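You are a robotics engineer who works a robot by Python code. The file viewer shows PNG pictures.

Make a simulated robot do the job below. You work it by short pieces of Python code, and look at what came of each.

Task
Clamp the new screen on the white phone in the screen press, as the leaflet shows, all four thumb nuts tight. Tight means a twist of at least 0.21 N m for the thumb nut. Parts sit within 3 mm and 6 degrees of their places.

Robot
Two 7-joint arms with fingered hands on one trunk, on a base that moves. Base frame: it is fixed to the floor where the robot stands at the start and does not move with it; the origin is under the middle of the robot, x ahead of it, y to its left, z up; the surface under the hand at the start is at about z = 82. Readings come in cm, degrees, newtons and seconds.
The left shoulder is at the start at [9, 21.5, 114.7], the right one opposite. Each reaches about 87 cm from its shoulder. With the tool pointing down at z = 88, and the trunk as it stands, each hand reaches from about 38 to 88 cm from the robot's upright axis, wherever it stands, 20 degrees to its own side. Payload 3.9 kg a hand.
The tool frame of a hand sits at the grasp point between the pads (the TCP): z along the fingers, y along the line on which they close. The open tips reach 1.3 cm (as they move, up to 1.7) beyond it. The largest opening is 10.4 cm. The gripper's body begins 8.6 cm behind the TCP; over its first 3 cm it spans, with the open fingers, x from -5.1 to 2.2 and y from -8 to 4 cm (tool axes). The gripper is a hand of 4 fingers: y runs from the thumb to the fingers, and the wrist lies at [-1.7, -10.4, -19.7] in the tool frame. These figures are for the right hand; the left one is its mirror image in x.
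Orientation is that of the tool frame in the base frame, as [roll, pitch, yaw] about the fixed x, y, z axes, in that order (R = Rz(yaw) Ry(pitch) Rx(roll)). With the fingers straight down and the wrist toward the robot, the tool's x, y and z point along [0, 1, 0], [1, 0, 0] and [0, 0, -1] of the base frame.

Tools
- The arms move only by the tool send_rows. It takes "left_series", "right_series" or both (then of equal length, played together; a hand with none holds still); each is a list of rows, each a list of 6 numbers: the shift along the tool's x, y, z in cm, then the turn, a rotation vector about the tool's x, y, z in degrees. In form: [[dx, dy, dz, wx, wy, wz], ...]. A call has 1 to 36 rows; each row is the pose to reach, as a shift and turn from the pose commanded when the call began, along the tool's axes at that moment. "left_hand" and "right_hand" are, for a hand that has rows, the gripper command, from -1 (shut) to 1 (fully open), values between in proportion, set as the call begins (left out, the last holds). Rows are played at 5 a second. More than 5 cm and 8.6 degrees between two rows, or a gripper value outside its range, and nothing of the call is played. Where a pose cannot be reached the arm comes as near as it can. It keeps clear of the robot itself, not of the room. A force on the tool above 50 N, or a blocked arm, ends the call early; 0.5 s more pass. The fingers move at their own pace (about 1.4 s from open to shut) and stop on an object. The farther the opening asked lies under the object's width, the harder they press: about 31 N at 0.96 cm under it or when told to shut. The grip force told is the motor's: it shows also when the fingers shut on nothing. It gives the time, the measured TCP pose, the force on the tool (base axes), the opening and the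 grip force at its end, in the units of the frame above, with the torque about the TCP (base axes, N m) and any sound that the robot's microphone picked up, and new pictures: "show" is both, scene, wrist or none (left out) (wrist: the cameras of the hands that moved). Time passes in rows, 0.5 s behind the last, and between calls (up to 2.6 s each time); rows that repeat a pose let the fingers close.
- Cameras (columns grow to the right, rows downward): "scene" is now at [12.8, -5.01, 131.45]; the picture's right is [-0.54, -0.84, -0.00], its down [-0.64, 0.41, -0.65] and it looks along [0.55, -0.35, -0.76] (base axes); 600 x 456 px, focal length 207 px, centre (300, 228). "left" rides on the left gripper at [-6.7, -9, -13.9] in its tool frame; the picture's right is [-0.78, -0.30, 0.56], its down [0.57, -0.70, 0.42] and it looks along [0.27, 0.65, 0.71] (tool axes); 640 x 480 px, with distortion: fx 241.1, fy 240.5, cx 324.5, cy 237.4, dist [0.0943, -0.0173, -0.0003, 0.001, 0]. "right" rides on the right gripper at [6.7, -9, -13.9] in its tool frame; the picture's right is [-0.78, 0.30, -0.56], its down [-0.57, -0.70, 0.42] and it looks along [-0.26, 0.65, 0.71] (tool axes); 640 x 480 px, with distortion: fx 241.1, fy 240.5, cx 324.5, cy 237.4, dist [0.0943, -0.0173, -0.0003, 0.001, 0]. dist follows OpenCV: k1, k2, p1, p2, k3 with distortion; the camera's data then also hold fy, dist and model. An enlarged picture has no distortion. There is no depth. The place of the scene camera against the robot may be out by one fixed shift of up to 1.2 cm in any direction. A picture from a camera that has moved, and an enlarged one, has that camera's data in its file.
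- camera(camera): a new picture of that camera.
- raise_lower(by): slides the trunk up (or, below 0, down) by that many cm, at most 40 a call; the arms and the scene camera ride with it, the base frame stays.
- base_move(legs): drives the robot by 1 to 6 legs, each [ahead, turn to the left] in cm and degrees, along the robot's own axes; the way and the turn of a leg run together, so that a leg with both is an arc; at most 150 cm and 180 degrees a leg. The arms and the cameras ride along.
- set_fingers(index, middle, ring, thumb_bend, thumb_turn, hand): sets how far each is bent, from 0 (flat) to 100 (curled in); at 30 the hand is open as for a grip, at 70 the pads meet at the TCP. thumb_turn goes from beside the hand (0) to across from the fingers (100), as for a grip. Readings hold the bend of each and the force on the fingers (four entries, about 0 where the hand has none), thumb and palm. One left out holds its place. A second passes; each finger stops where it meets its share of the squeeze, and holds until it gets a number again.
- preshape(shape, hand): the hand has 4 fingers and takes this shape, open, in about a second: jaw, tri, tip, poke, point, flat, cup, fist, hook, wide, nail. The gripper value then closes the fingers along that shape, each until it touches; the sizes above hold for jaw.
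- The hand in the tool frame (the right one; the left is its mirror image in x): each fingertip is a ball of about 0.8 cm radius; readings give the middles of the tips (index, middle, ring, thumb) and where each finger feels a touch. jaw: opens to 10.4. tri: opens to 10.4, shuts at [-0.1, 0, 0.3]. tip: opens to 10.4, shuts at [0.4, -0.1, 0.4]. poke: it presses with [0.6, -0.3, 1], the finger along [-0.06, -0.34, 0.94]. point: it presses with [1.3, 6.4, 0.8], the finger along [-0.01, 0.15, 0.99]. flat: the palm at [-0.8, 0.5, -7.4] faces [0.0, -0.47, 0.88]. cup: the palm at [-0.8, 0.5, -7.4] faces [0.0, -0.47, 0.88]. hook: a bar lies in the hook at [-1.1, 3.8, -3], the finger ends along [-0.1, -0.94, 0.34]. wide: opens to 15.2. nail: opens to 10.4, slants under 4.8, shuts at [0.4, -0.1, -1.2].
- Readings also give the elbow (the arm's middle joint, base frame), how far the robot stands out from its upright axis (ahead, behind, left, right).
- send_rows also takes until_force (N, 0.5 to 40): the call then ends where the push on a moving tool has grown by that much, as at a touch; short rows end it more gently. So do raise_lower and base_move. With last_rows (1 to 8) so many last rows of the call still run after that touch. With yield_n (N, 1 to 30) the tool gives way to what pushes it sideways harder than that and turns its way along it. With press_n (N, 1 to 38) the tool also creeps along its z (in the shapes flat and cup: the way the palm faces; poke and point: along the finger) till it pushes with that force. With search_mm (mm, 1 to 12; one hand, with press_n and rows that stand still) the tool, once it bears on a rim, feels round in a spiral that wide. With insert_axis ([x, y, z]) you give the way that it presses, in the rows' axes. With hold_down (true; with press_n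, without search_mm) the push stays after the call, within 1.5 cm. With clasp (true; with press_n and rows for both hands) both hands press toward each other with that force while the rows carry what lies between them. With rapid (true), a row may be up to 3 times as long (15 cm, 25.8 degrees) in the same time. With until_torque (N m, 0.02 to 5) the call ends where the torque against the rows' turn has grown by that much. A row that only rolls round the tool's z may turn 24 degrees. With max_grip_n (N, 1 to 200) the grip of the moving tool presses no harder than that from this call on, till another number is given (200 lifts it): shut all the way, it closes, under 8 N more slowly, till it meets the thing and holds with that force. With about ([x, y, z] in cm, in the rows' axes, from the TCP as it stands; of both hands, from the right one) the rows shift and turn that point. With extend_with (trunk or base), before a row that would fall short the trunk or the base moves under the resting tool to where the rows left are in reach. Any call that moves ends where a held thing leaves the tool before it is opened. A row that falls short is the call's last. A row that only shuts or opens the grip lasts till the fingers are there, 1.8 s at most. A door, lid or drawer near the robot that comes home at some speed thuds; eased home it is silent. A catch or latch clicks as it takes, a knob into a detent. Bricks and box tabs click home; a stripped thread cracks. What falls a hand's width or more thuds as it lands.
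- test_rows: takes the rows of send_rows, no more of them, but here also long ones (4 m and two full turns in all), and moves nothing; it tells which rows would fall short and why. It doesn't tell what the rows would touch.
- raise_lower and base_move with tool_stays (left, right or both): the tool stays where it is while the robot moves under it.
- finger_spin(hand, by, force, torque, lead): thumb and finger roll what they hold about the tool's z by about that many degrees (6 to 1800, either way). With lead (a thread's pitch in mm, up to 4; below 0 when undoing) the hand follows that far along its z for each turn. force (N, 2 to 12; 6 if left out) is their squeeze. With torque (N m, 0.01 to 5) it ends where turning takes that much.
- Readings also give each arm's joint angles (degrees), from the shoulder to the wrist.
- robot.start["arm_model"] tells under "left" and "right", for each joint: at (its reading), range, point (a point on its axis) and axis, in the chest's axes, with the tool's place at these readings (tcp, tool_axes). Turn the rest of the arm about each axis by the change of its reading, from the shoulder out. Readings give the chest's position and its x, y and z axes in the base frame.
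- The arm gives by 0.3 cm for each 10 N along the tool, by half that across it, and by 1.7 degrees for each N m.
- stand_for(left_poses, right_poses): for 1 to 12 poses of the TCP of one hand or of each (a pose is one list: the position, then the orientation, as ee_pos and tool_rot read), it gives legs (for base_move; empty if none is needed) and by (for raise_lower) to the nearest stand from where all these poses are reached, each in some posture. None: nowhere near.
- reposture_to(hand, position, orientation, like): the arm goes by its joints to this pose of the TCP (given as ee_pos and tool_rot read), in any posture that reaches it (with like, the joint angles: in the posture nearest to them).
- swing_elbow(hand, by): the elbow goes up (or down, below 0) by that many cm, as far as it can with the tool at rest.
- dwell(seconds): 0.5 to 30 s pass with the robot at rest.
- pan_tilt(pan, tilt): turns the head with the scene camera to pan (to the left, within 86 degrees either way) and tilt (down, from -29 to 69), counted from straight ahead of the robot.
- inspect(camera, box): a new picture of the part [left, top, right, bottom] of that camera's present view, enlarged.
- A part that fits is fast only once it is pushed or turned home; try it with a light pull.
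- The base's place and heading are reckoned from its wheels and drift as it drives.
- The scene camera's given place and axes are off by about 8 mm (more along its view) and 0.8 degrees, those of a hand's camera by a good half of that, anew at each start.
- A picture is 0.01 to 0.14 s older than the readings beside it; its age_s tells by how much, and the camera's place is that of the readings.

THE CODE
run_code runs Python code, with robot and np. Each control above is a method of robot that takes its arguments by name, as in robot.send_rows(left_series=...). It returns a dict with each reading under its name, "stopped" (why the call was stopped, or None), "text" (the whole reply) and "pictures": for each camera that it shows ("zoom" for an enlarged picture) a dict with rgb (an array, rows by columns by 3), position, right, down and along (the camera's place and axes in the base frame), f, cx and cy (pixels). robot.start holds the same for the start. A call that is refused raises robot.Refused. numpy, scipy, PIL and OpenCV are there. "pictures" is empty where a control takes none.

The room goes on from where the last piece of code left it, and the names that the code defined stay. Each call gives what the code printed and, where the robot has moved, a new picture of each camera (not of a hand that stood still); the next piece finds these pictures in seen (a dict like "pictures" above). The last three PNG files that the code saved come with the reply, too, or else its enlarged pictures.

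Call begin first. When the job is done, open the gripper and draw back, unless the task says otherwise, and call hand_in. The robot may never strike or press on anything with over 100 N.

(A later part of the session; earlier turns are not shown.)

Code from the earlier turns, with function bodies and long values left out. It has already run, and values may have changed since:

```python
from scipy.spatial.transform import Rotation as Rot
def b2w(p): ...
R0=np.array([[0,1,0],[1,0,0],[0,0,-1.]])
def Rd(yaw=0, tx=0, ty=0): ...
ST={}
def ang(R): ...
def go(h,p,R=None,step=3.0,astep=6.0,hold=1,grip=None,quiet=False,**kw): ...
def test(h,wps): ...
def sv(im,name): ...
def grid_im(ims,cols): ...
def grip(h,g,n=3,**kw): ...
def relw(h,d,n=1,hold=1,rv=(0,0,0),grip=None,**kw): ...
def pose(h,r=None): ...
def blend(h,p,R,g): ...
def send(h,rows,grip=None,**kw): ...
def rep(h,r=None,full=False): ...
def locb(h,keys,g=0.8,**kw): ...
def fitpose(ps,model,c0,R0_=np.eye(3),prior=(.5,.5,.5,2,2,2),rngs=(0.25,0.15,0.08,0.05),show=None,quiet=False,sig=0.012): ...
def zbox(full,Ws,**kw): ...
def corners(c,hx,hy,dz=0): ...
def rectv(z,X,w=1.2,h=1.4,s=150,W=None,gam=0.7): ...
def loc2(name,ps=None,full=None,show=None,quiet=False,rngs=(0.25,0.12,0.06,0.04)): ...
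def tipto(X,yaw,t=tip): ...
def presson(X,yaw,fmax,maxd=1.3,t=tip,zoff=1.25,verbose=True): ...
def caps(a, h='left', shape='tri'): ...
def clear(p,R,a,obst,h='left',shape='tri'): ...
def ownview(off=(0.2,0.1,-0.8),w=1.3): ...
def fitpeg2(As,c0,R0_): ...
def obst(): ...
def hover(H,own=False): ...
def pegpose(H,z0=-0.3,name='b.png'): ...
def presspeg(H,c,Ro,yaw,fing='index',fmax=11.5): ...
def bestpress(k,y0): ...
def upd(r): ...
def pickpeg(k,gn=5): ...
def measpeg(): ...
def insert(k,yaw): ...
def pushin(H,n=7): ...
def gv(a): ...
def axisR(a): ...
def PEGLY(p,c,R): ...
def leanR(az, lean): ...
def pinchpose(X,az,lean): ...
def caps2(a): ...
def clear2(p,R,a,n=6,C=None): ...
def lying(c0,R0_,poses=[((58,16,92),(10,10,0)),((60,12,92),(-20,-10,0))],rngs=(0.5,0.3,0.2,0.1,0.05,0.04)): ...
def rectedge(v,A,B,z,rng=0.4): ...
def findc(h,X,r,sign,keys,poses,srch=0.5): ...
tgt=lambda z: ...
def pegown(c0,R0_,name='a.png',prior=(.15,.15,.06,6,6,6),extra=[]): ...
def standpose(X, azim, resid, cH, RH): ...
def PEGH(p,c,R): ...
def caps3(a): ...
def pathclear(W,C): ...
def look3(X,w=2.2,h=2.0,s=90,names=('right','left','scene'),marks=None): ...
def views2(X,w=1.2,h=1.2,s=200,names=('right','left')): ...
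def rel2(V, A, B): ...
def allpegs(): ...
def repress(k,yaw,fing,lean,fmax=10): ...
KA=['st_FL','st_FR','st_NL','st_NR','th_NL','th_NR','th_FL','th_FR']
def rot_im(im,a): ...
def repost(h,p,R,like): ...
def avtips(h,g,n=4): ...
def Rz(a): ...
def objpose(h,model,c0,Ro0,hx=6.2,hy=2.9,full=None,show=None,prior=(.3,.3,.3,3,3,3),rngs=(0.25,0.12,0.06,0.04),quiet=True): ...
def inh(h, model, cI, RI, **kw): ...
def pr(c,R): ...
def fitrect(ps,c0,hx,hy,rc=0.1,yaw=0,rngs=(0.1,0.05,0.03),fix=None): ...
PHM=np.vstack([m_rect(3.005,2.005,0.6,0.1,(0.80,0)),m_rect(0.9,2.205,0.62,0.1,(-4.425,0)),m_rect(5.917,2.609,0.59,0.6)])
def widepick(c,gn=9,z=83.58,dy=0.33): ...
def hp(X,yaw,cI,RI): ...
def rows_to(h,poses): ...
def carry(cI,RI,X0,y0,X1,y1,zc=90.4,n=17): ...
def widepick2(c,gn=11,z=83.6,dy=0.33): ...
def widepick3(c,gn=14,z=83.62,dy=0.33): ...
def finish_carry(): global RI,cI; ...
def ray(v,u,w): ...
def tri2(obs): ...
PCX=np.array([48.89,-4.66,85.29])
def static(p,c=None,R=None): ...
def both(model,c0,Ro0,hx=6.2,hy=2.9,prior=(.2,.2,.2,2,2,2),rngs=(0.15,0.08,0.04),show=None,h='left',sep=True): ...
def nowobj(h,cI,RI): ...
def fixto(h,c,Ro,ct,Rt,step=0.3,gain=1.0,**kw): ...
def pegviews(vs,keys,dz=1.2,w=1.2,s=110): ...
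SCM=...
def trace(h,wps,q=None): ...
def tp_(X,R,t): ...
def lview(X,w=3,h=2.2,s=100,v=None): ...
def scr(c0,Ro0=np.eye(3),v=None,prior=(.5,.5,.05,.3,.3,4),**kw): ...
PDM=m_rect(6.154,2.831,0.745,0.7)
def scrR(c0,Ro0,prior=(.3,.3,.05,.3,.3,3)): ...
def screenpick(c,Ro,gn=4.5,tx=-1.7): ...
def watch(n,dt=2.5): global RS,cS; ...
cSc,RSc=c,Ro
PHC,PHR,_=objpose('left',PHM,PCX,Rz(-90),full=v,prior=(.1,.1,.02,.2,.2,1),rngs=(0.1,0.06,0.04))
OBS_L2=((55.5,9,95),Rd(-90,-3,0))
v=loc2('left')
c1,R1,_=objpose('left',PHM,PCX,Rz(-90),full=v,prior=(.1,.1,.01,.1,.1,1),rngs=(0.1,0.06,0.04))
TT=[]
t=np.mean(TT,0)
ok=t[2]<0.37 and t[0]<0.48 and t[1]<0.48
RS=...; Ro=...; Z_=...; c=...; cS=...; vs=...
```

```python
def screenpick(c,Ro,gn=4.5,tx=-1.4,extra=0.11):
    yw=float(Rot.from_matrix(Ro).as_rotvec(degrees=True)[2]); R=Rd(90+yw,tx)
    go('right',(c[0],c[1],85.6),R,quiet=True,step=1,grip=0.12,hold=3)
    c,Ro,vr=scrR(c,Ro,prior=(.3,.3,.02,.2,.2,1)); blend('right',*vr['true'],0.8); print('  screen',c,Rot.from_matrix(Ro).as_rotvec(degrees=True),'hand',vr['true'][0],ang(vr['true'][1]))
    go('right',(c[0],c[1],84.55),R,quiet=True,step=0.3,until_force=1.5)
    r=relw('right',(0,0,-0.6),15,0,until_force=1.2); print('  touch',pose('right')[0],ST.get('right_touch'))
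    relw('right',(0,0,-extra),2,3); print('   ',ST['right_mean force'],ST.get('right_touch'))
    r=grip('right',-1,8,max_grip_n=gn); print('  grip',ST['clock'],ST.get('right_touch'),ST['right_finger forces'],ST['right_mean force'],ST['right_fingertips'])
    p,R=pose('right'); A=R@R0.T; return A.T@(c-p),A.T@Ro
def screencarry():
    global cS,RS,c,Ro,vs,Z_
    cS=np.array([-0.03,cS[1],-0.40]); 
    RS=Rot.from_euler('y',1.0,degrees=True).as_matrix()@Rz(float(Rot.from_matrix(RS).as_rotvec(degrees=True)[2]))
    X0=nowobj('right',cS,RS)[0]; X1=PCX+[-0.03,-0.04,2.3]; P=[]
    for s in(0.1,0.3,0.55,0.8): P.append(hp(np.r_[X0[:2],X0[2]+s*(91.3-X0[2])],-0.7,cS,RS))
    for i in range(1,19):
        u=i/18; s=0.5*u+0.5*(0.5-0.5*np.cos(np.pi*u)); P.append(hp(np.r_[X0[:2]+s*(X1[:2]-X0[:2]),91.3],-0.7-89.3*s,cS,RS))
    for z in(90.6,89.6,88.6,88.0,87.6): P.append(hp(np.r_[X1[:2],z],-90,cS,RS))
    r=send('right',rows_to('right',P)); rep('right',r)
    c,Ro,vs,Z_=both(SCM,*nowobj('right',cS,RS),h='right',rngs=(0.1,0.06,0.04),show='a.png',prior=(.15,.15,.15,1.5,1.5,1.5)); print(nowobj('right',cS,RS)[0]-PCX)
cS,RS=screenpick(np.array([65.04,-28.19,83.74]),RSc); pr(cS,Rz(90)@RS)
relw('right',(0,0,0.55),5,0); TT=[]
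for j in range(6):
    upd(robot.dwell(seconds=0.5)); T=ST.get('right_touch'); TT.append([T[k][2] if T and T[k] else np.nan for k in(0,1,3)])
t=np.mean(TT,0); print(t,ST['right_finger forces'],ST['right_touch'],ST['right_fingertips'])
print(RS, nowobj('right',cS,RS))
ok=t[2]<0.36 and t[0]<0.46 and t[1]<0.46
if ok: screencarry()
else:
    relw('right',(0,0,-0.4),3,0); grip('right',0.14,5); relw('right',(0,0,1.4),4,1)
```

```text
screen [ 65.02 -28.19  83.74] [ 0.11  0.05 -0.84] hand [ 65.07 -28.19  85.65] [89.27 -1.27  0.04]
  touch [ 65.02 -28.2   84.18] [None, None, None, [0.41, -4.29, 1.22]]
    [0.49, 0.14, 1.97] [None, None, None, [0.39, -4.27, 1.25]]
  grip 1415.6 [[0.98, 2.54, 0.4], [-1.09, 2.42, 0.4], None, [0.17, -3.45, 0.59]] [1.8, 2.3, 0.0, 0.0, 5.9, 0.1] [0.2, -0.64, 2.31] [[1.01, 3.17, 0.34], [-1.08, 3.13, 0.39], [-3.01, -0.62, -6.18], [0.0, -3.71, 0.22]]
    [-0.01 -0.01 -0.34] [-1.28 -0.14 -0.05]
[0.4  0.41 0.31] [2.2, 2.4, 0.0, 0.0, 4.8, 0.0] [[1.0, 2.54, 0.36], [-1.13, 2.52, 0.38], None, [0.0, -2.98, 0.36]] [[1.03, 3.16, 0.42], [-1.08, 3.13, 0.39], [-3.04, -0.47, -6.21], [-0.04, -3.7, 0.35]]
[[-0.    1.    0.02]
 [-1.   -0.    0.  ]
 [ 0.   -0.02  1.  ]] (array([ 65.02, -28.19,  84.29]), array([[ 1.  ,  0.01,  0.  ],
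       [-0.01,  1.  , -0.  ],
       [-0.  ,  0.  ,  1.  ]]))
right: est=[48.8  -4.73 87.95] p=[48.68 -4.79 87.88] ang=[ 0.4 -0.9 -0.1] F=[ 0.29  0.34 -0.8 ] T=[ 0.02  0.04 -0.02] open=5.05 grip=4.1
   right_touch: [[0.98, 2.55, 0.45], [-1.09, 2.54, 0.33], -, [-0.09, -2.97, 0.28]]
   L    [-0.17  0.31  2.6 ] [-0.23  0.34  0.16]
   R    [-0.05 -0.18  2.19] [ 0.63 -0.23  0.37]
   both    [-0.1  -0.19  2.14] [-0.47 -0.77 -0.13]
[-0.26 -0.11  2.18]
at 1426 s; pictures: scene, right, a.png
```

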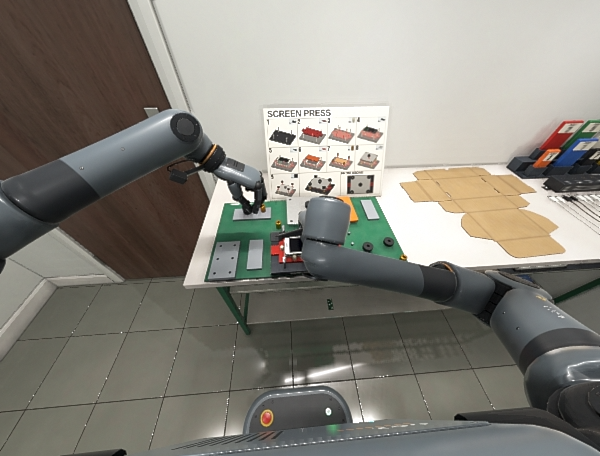

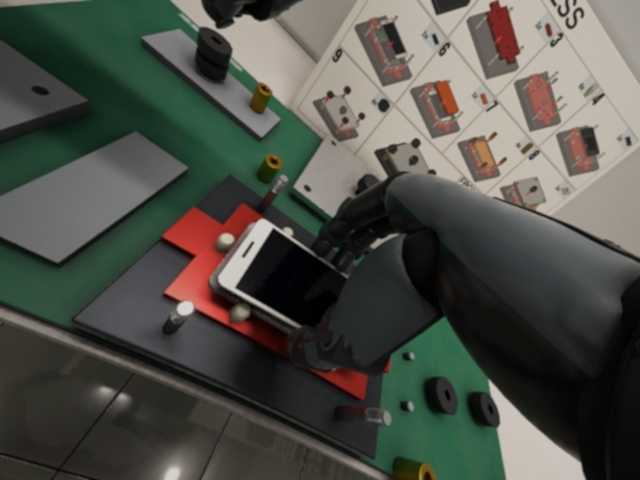

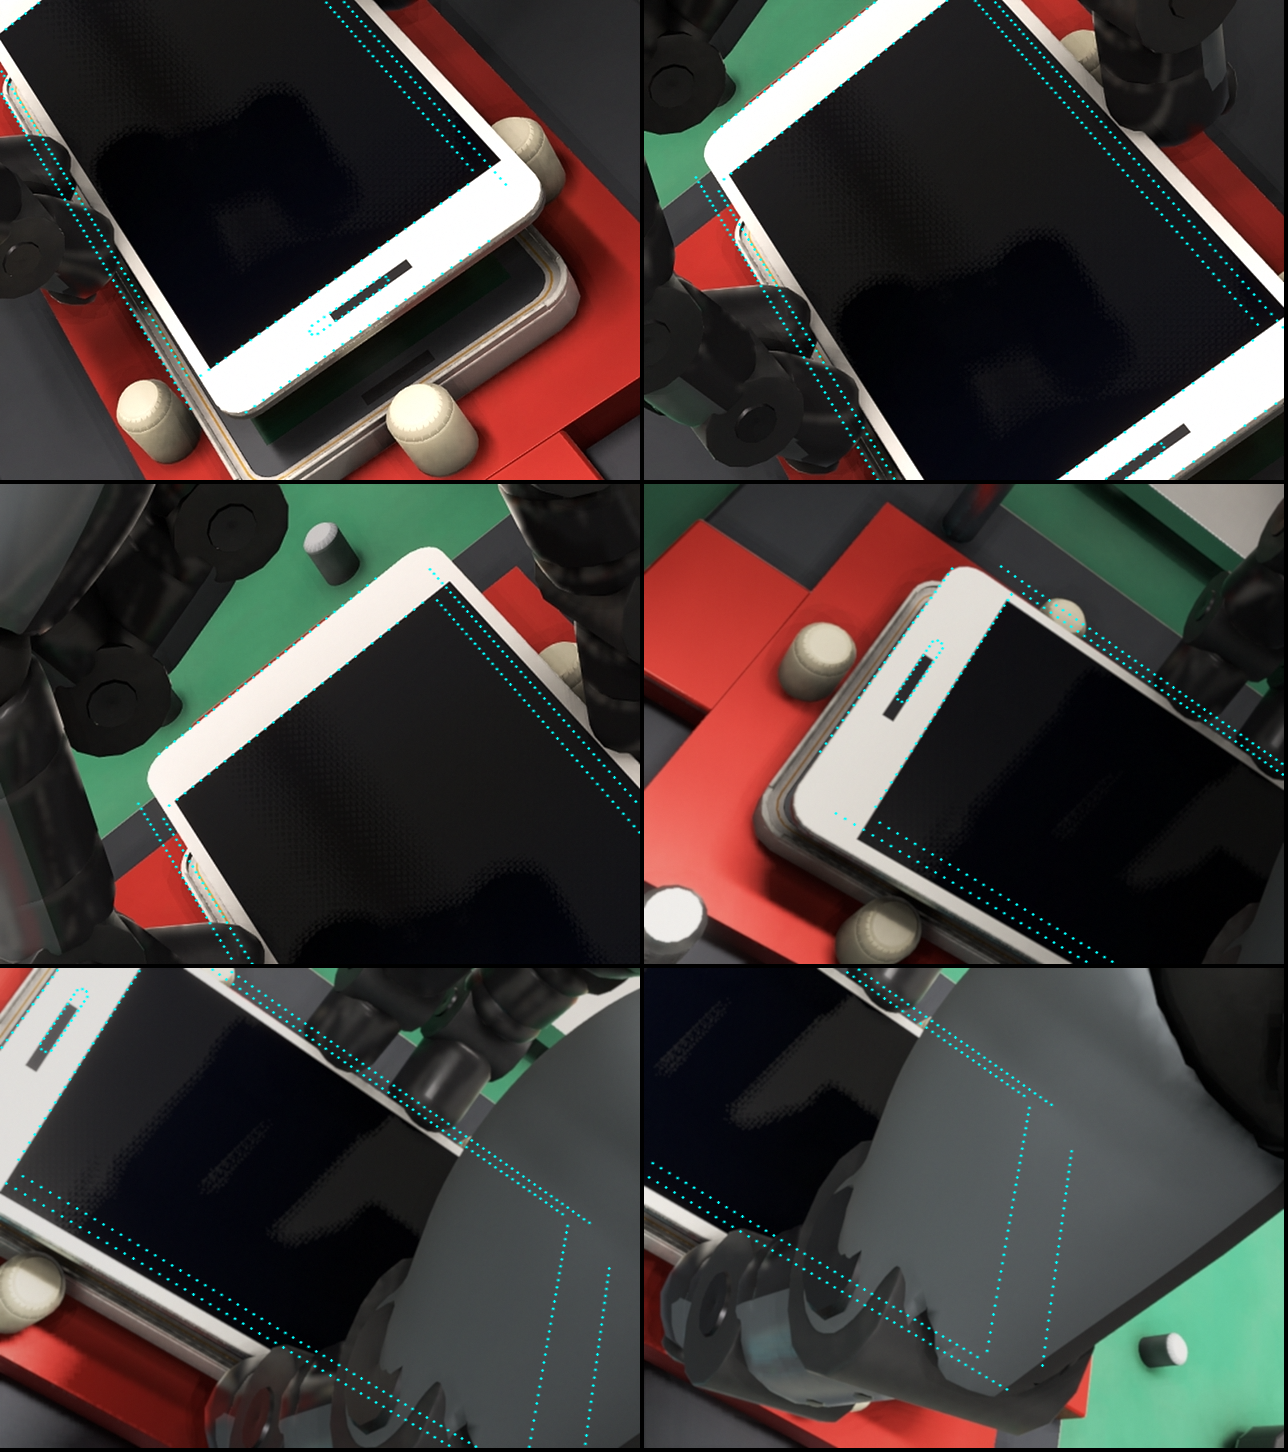

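```python
c0=PCX+[-0.46,-0.17,2.14]
for n,zz in zip(['L','R','both'],[Z_[0],Z_[1],Z_[0]+Z_[1]]):
    c,Ro=fitpose(zz,SCM,c0,Rz(-90),prior=(.15,.1,.1,1.5,1.5,1.5),rngs=(0.1,0.06,0.04),quiet=False,show='a.png' if n=='both' else None); pr(c-PCX,Ro@Rz(90))
p,R=pose('right'); A=R@R0.T; cS,RS=A.T@(c-p),A.T@Ro; print(cS)
```

```text
fit [48.46 -4.75 87.52] rot [ -0.49  -0.35 -89.69] inl 723 / 756 sd [0.   0.01 0.01 0.03 0.11 0.02]
    [-0.43 -0.09  2.23] [-0.54  0.09  0.31]
  fit [48.42 -4.85 87.49] rot [ -0.85  -0.12 -89.68] inl 423 / 488 sd [0.02 0.   0.03 0.16 0.24 0.09]
    [-0.47 -0.19  2.2 ] [-0.62  0.46  0.32]
  fit [48.45 -4.85 87.43] rot [ -0.68  -0.49 -89.65] inl 1143 / 1251 sd [0.   0.   0.   0.02 0.06 0.02]
    [-0.44 -0.19  2.14] [-0.74  0.12  0.35]
[-0.21 -0.09 -0.43]
at 1426 s; pictures: a.png
```

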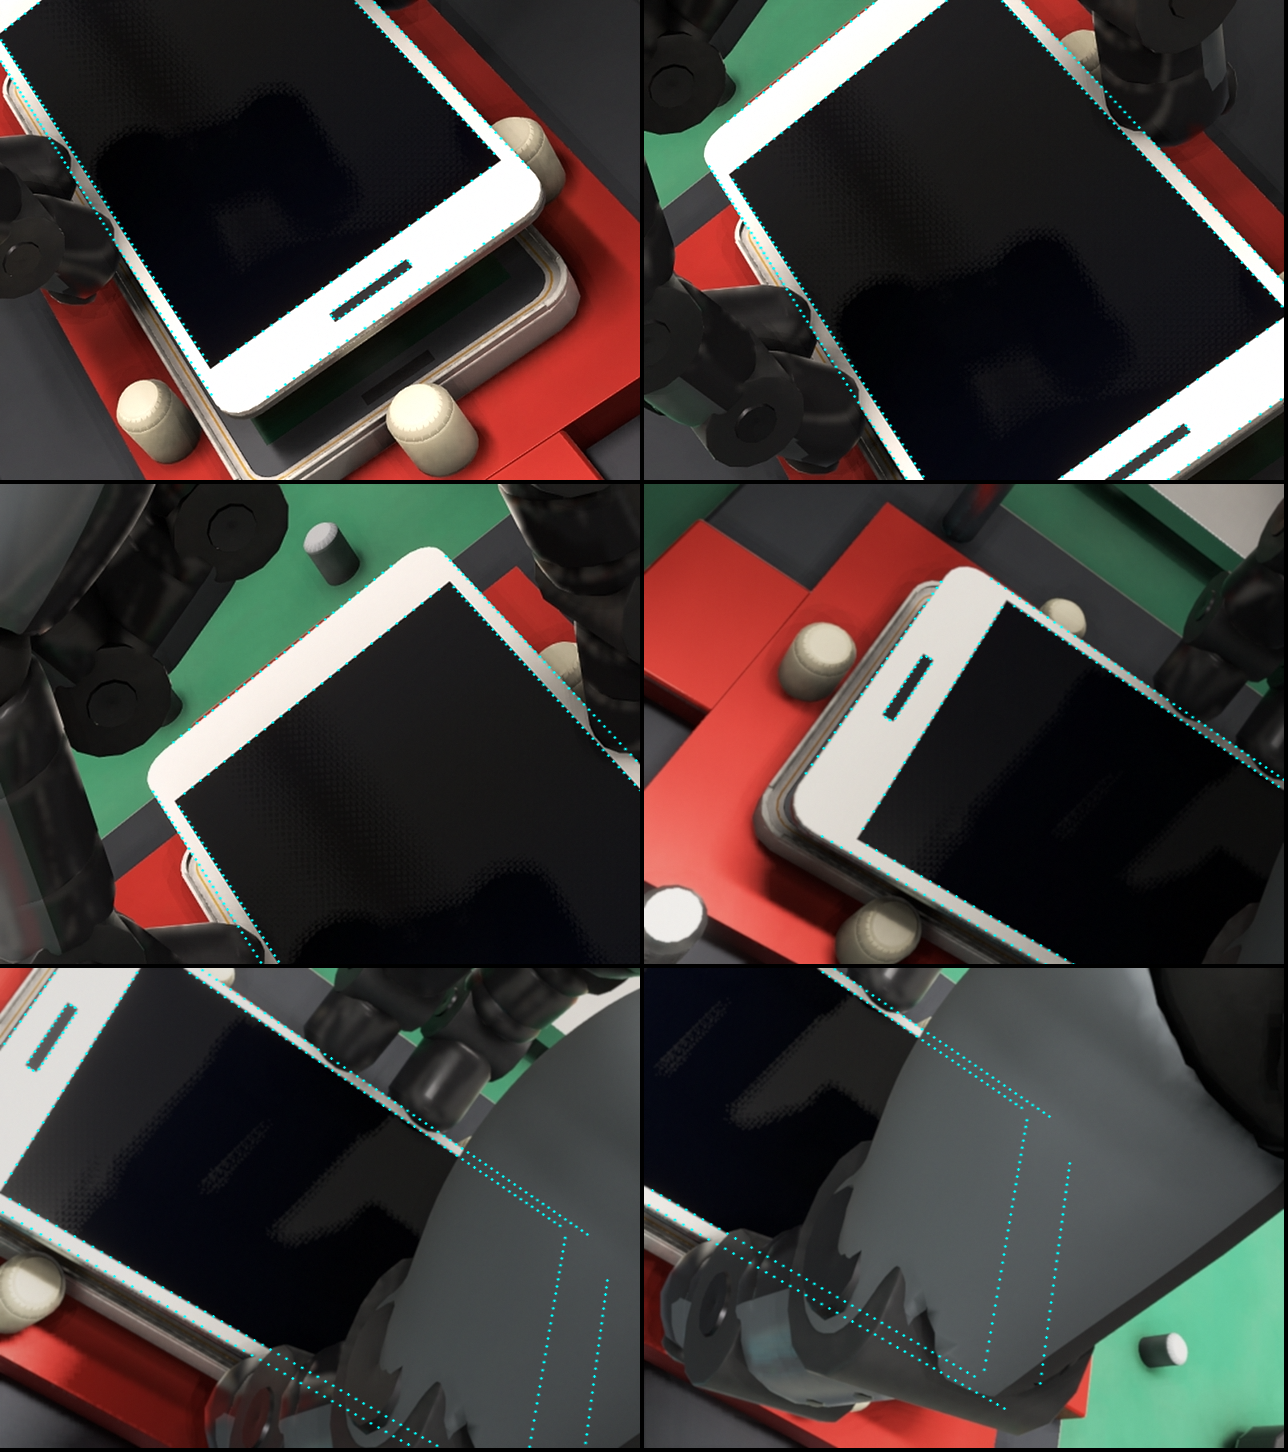

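```python
TG=PCX+[-0.04,-0.04,0]
fixto('right',c,Ro,TG+[0,0,1.55],Rz(-90),step=0.25,until_force=1.5)
c,Ro,vs,Z_=both(SCM,TG+[0,0,1.55],Rz(-90),h='right',rngs=(0.1,0.06,0.04),prior=(.1,.1,.1,1,1,1))
print(ST.get('right_touch'))
if np.linalg.norm((c-TG)[:2])<0.15:
    fixto('right',c,Ro,TG+[0,0,1.35],Rz(-90),step=0.2,gain=0.7)
    r=relw('right',(0,0,-0.6),12,1,until_force=1.2); rep('right',r)
    p,R=pose('right'); A=R@R0.T
    c,Ro,vs,Z_=both(SCM,np.r_[TG[:2],p[2]-0.43],Rz(-90),h='right',rngs=(0.1,0.06,0.04),prior=(.1,.1,.1,1,1,1),show='a.png')
```

```text
L    [-0.03  0.2   1.74] [ 0.79  1.2  -0.26]
   R    [-0.04  0.05  1.57] [-0.33  0.01 -1.18]
   both    [0.01 0.05 1.49] [ 0.15 -0.26 -1.21]
[[1.01, 2.58, 0.41], [-1.05, 2.51, 0.37], None, [0.05, -3.06, 0.3]]
right: est=[49.01 -4.67 86.69] p=[49.02 -4.76 86.69] ang=[ 0.89 -1.    0.9 ] F=[-0.17 -1.15  0.9 ] T=[-0.04  0.02 -0.02] open=4.99 grip=4.8
   right_touch: [[0.96, 2.59, 0.54], [-1.07, 2.5, 0.4], -, [-0.1, -2.94, 0.31]] | stopped in row 12 (right hand): the force on the tool changed by as much as was asked; the commanded pose now lies on the row's line, as far along as the tool got
   L    [-0.04  0.05  1.07] [-0.28 -0.22  0.54]
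   R    [-0.06 -0.05  0.99] [-0.41 -0.11  0.71]
   both    [-0.04 -0.05  0.97] [-0.22 -0.46  0.61]
at 1430 s; pictures: scene, right, a.png
```

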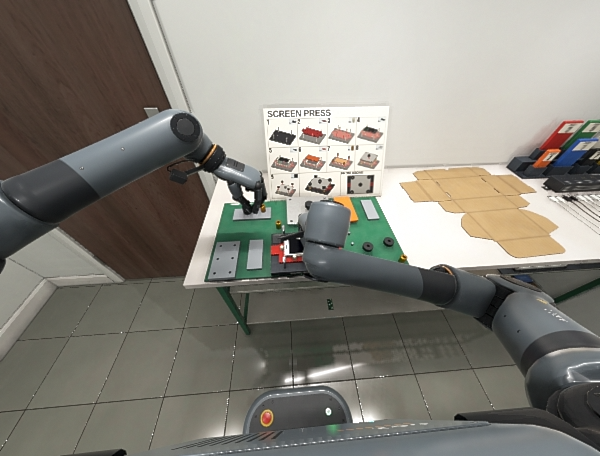

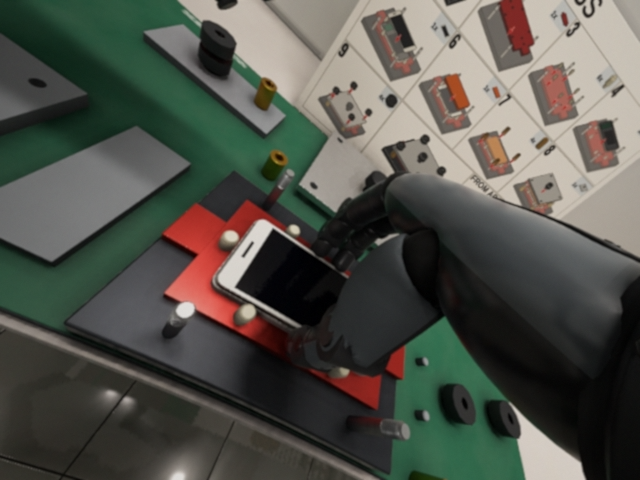

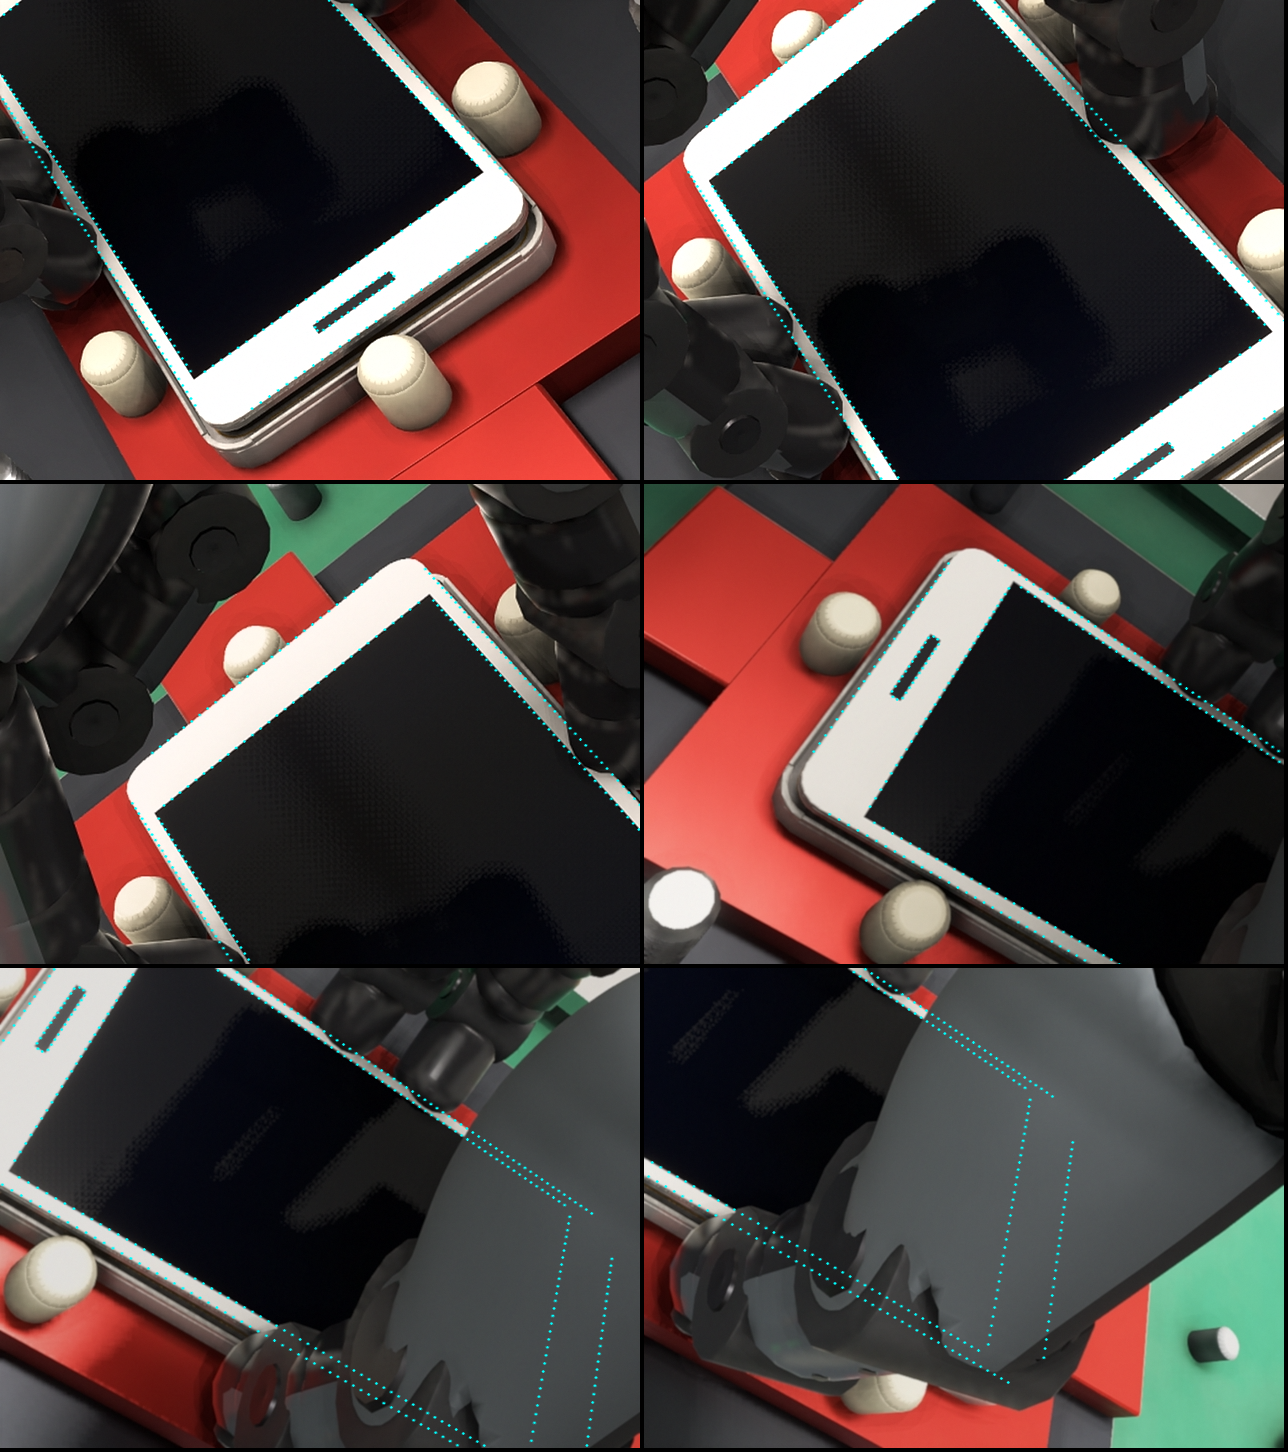

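```python
for it in range(3):
    yw_=float(Rot.from_matrix(Ro@Rz(90)).as_rotvec(degrees=True)[2]); e=c-TG
    if abs(yw_)<0.2 and np.abs(e[:2]).max()<0.04: break
    relw('right',(-e[0]*0.8,-e[1]*0.8,0),1,1,rv=(0,0,-0.55*yw_))
    c,Ro,vs,Z_=both(SCM,np.r_[TG[:2],c[2]],Rz(-90),h='right',rngs=(0.1,0.06,0.04),prior=(.1,.1,.1,1,1,1),sep=False); print(ST.get('right_touch'),b2w(ST['right_ft_force']))
r=grip('right',0.2,5); rep('right',r)
relw('right',(0,0,2.5),5,1)
c,Ro,vs,Z_=both(SCM,TG+[0,0,0.62],Rz(-90),h='right',rngs=(0.1,0.06,0.04),prior=(.1,.1,.1,1,1,1),show='a.png')
```

```text
both    [-0.04 -0.01  0.98] [-0.07 -0.45 -0.75]
[[1.0, 2.54, 0.55], [-1.14, 2.44, 0.44], None, [0.04, -3.0, 0.42]] [-0.1 -0.8  1. ]
   both    [-0.04 -0.01  0.98] [-0.03 -0.48 -0.24]
[[0.96, 2.64, 0.53], [-1.16, 2.51, 0.39], None, [-0.06, -2.95, 0.38]] [ 0.29 -0.42  0.2 ]
   both    [-0.04 -0.03  0.97] [ 0.14 -0.47  0.02]
[[1.01, 2.6, 0.5], [-1.14, 2.54, 0.35], None, [-0.14, -3.03, 0.4]] [-0.35  0.83  0.3 ]
right: est=[49.02 -4.65 86.71] p=[49.04 -4.77 86.69] ang=[ 0.69 -1.    0.8 ] F=[-0.41 -0.06  0.8 ] T=[ 0.03 -0.04 -0.01] open=6.43 grip=0.0
   left_mean force: [-0.25, -0.01, 0.13] | right_mean force: [-0.09, 0.17, 0.12]
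   L    [-0.04  0.07  0.72] [-0.05  0.04  0.07]
   R    [-0.07 -0.02  0.66] [-0.31  0.09  0.21]
   both    [-0.05 -0.02  0.63] [-0.09 -0.18  0.13]
at 1435 s; pictures: scene, right, a.png
```

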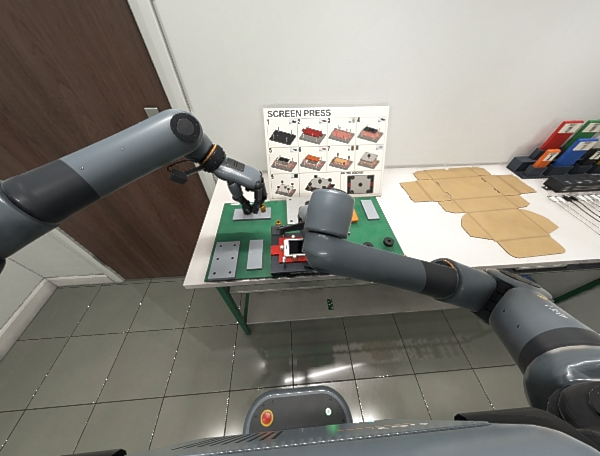

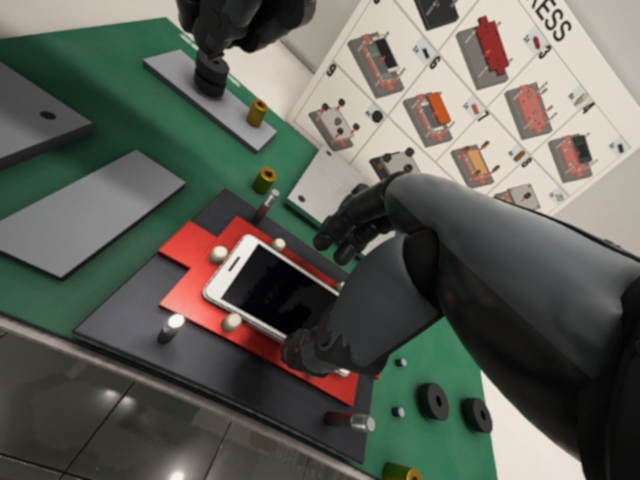

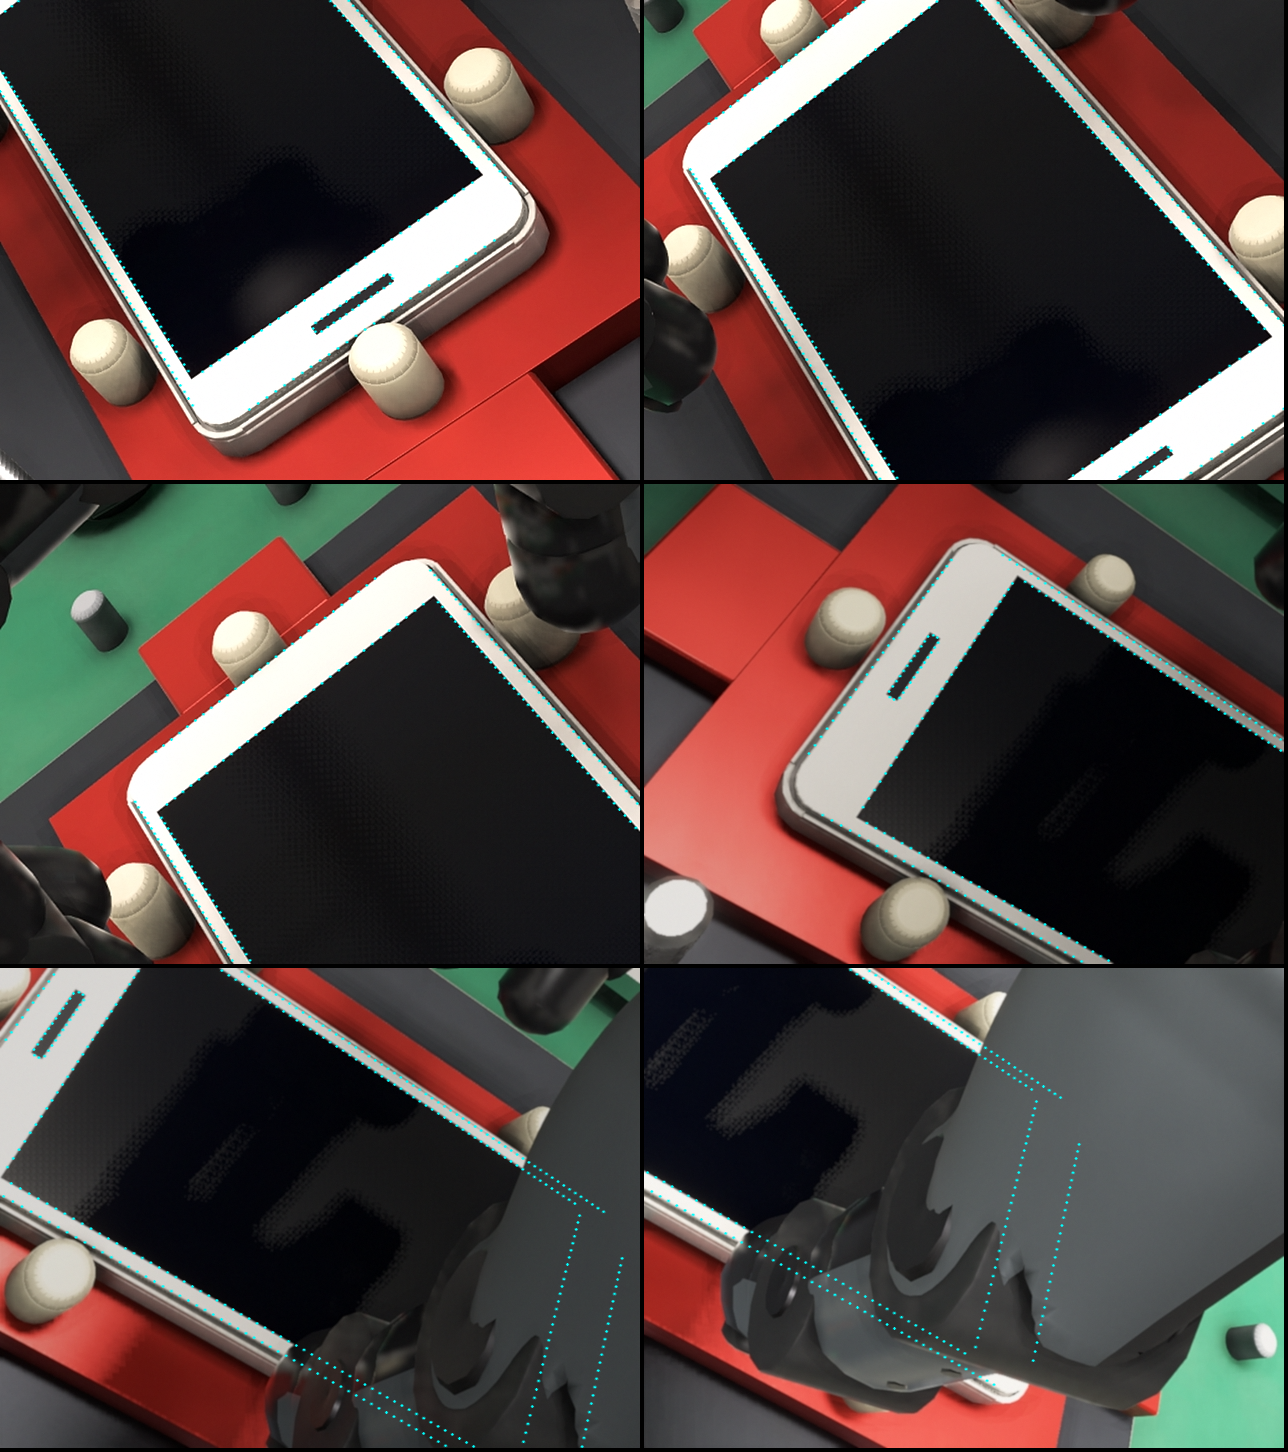

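```python
go('right',(49,-5,95),Rd(0),quiet=True); go('right',(58,-24,97),Rd(60),quiet=True); go('right',(58,-32,97),Rd(90),quiet=True)
ims=[]; ZZ=[]
for p,a in [((55,3,91),(-90,-12,0)),((55,0,92),(0,-5,0))]:
    go('left',p,Rd(*a),quiet=True)
    v=loc2('left'); blend('left',*v['true'],0.8)
    ZZ+=[zbox(v,corners(TG+[0,dy,0],3.2,2.4,1),pad=0) for dy in(-4.1,0,4.1)]
    for sx,sy in[(-1,1),(1,1),(-1,-1),(1,-1)]:
        X=TG+[sx*2.6,sy*5.9,0.75]; ims.append(rectv(zbox(v,corners(X-[0,0,.8],1,1,1.4),pad=0,minw=30),X,1.0,0.8,150,gam=1.0))
sv(grid_im(ims,4),'a.png')
c,Ro=fitpose(ZZ,SCM,TG+[0,0,0.62],Rz(-90),prior=(.1,.1,.1,1,1,1),rngs=(0.1,0.06,0.04)); pr(c-PCX,Ro@Rz(90))
```

```text
loc2 left adj [-0.1  -0.12  0.11  0.03  0.15 -0.02] inl 1535 / 1946 [54.9   3.06 91.07] [-90.21 -12.33  -0.25]
  loc2 left adj [ 0.02  0.01  0.01 -0.15 -0.    0.03] inl 1040 / 2005 [55.16  0.03 92.  ] [ 0.09 -5.06 -0.18]
  fit [48.84 -4.67 85.93] rot [  0.53  -0.68 -89.86] inl 1378 / 1514 sd [0.   0.   0.   0.03 0.1  0.02]
    [-0.06 -0.01  0.64] [-0.1  -0.77  0.14]
at 1446 s; pictures: scene, right, left, a.png
```

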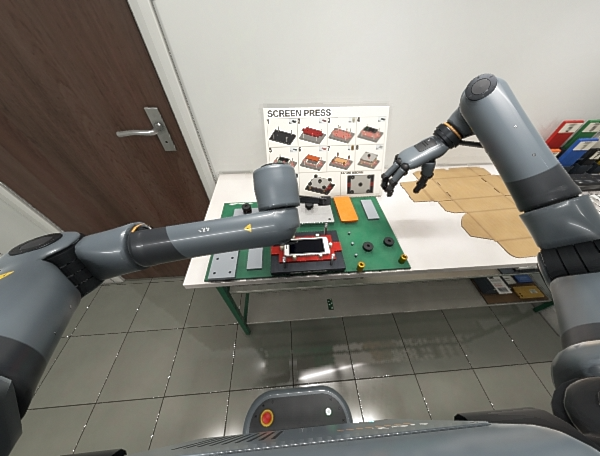

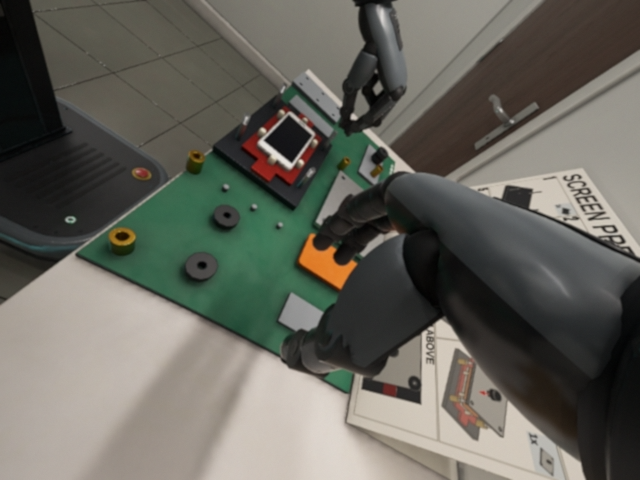

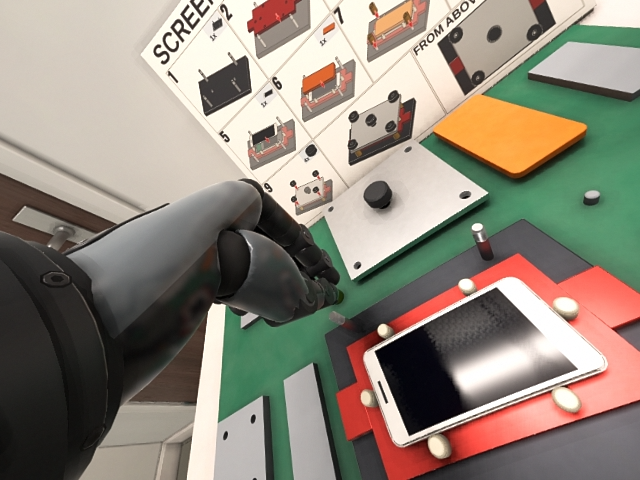

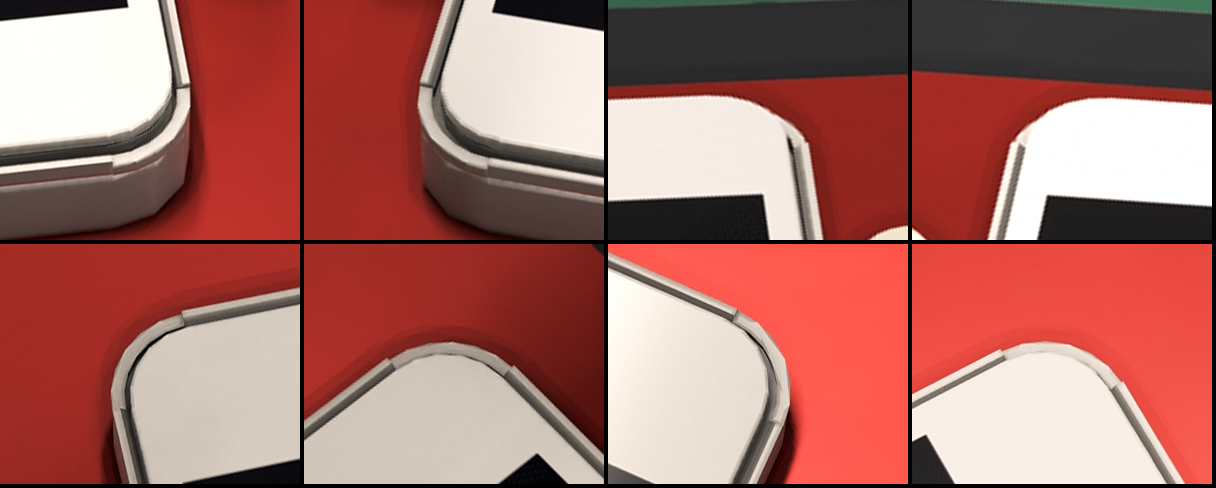

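```python
v=locb('left',KA); cP,RP,_=objpose('left',PDM,np.array([65.5,-19.75,83.72]),Rz(2),full=v,prior=(.5,.5,.01,.1,.1,3),quiet=False,rngs=(0.3,0.15,0.08,0.05))
go('left',(55,6,96),Rd(-45),quiet=True); go('left',*OBS_L2,quiet=True)
yw=float(Rot.from_matrix(RP).as_rotvec(degrees=True)[2]); RPK=Rd(90+yw,-0.7)
go('right',(cP[0],cP[1],90),RPK,quiet=True,grip=0.2); go('right',(cP[0],cP[1]-0.1,86.2),RPK,quiet=True,step=1,until_force=2)
vr=loc2('right'); blend('right',*vr['true'],0.8)
cP,RP,_=objpose('right',PDM,cP,RP,full=vr,prior=(.3,.3,.01,.1,.1,2),quiet=False,rngs=(0.2,0.1,0.05),show='a.png')
```

```text
loc left [55.19  0.04 92.02] [ 0.11 -5.07 -0.  ] adj [ 0.05 -0.02  0.01  0.02 -0.01  0.05]
  fit [ 65.56 -19.65  83.72] rot [-0.07  0.1   1.63] inl 368 / 368 sd [0.01 0.01 0.01 0.05 0.04 0.04]
  loc2 right adj [ 0.   -0.04  0.01 -0.12 -0.13  0.05] inl 1375 / 2039 [ 65.6  -19.76  86.22] [91.78 -0.44 -0.31]
  fit [ 65.58 -19.69  83.73] rot [0.11 0.14 1.9 ] inl 204 / 221 sd [0.   0.01 0.01 0.08 0.09 0.07]
at 1453 s; pictures: scene, right, left, a.png
```

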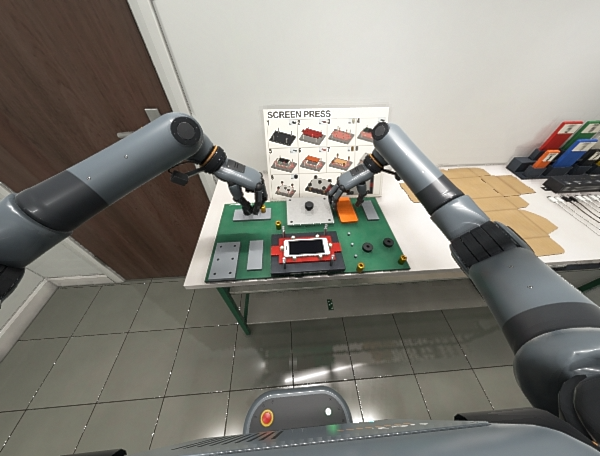

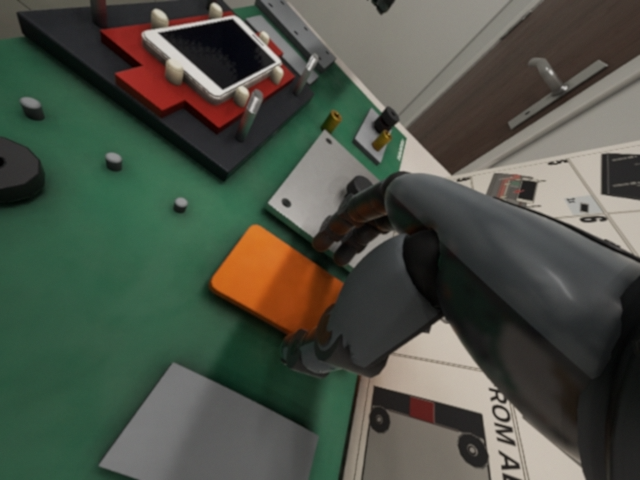

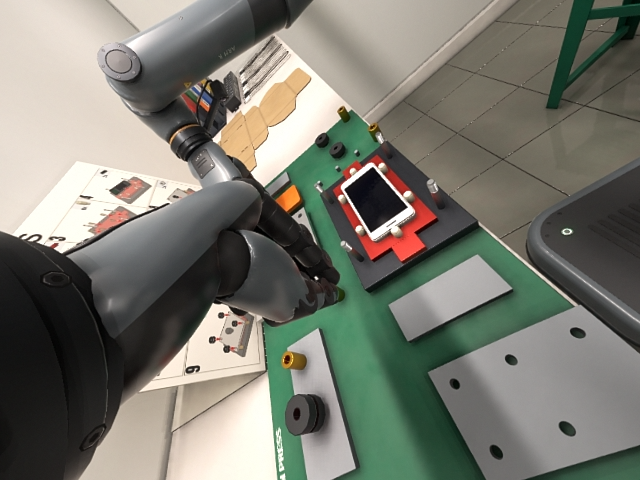

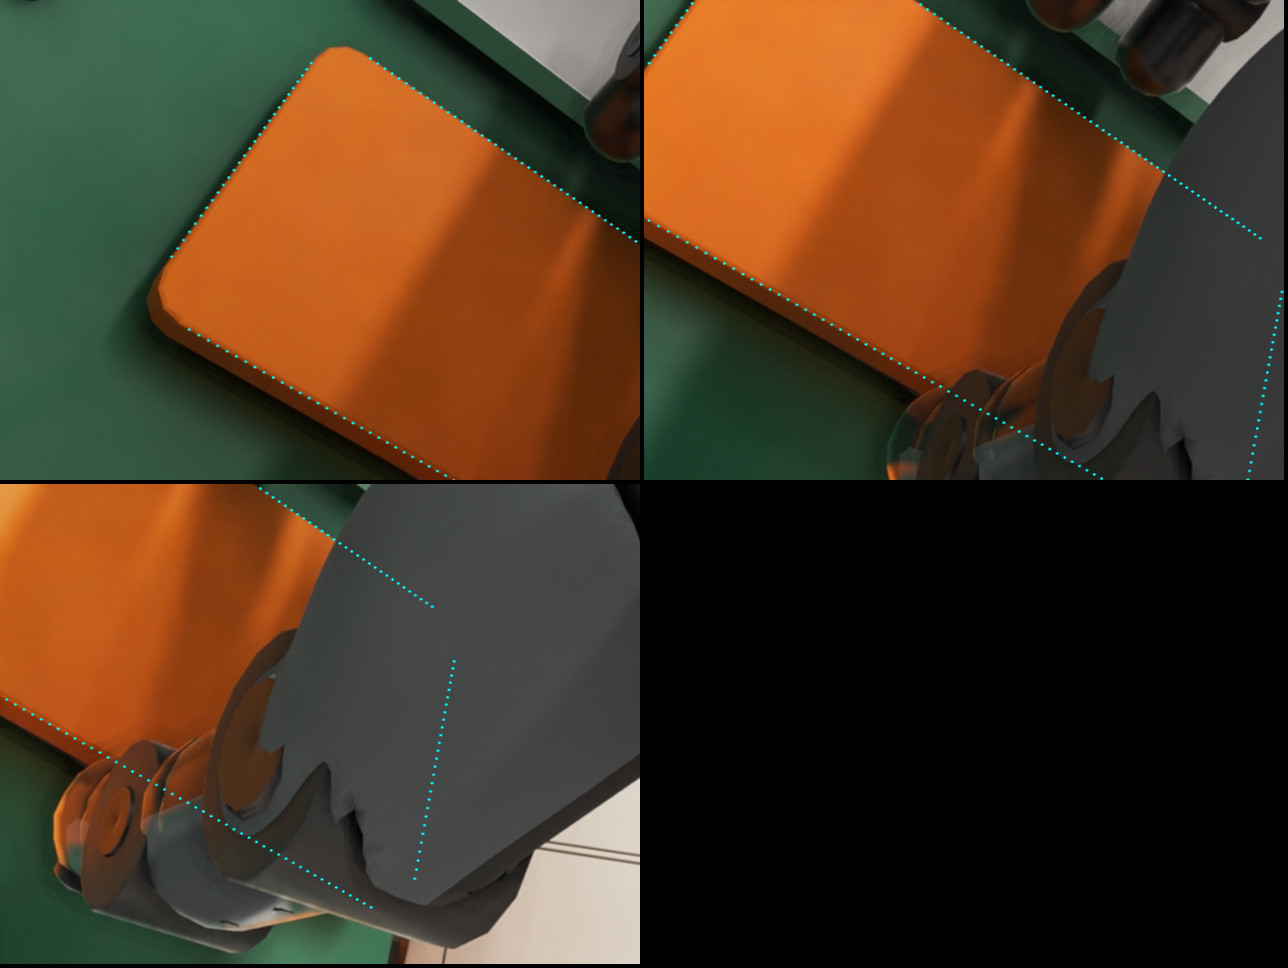

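```python
RPK=Rd(91.8,-0.7)
r=go('right',(65.58,-19.78,84.48),RPK,step=0.2,until_force=1.3)
r=grip('right',-1,9,max_grip_n=8); rep('right',r); print(ST['right_finger forces'],ST['right_fingertips'])
p,R=pose('right'); A=R@R0.T; cD,RD_=A.T@(cP-p),A.T@RP
relw('right',(0,0,0.6),5,0)
for i in range(3):
    TT=[]
    for j in range(5):
        upd(robot.dwell(seconds=0.5)); T=ST.get('right_touch'); TT.append([T[k] if T and T[k] else [np.nan]*3 for k in(0,1,3)])
    print(np.mean(TT,0).round(2).tolist(),ST['right_finger forces'],ST['right_mean force'])
t=np.mean(TT,0); cD[0]=((t[0,1]+t[1,1])/2+t[2,1])/2; print(cD)
```

```text
right: est=[ 65.58 -19.78  84.65] p=[ 65.65 -19.76  84.65] ang=[91.8 -0.6  0.3] F=[ 0.64 -0.49  0.  ] T=[ 0.02 -0.    0.02] open=6.42 grip=0.0
   right_touch: [-, [-1.06, 4.97, 0.19], -, -] | stopped in row 10 (right hand): the force on the tool changed by as much as was asked; the commanded pose now lies on the row's line, as far along as the tool got
right: est=[ 65.58 -19.78  84.65] p=[ 65.67 -19.73  84.63] ang=[91.9 -0.5  0.3] F=[-0.37 -0.15 -0.4 ] T=[-0.   -0.04  0.01] open=5.22 grip=8.2
   left_mean force: [0.09, 0.01, 0.08] | right_mean force: [-0.06, -0.08, -0.06] | right_touch: [[1.04, 2.74, 0.4], [-1.16, 2.8, 0.39], -, [-0.03, -2.89, 0.34]]
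[3.7, 3.8, 0.0, 0.0, 7.4, 0.1] [[1.02, 3.31, 0.35], [-1.1, 3.3, 0.41], [-2.97, -0.53, -6.36], [0.01, -3.49, 0.37]]
[[1.0, 2.8, 0.38], [-1.1, 2.78, 0.38], [-0.01, -2.89, 0.28]] [3.7, 3.7, 0.1, 0.0, 7.5, 0.0] [-0.05, 0.05, -0.44]
[[1.0, 2.76, 0.41], [-1.06, 2.78, 0.4], [0.01, -2.9, 0.3]] [3.7, 3.8, 0.0, 0.0, 7.5, 0.0] [-0.09, -0.27, -0.8]
[[0.99, 2.82, 0.4], [-1.11, 2.79, 0.4], [-0.01, -2.91, 0.31]] [3.8, 3.8, 0.0, 0.0, 7.5, 0.0] [-0.42, 0.11, -0.65]
[-0.05 -0.01 -0.92]
at 1467 s; pictures: scene, right
```

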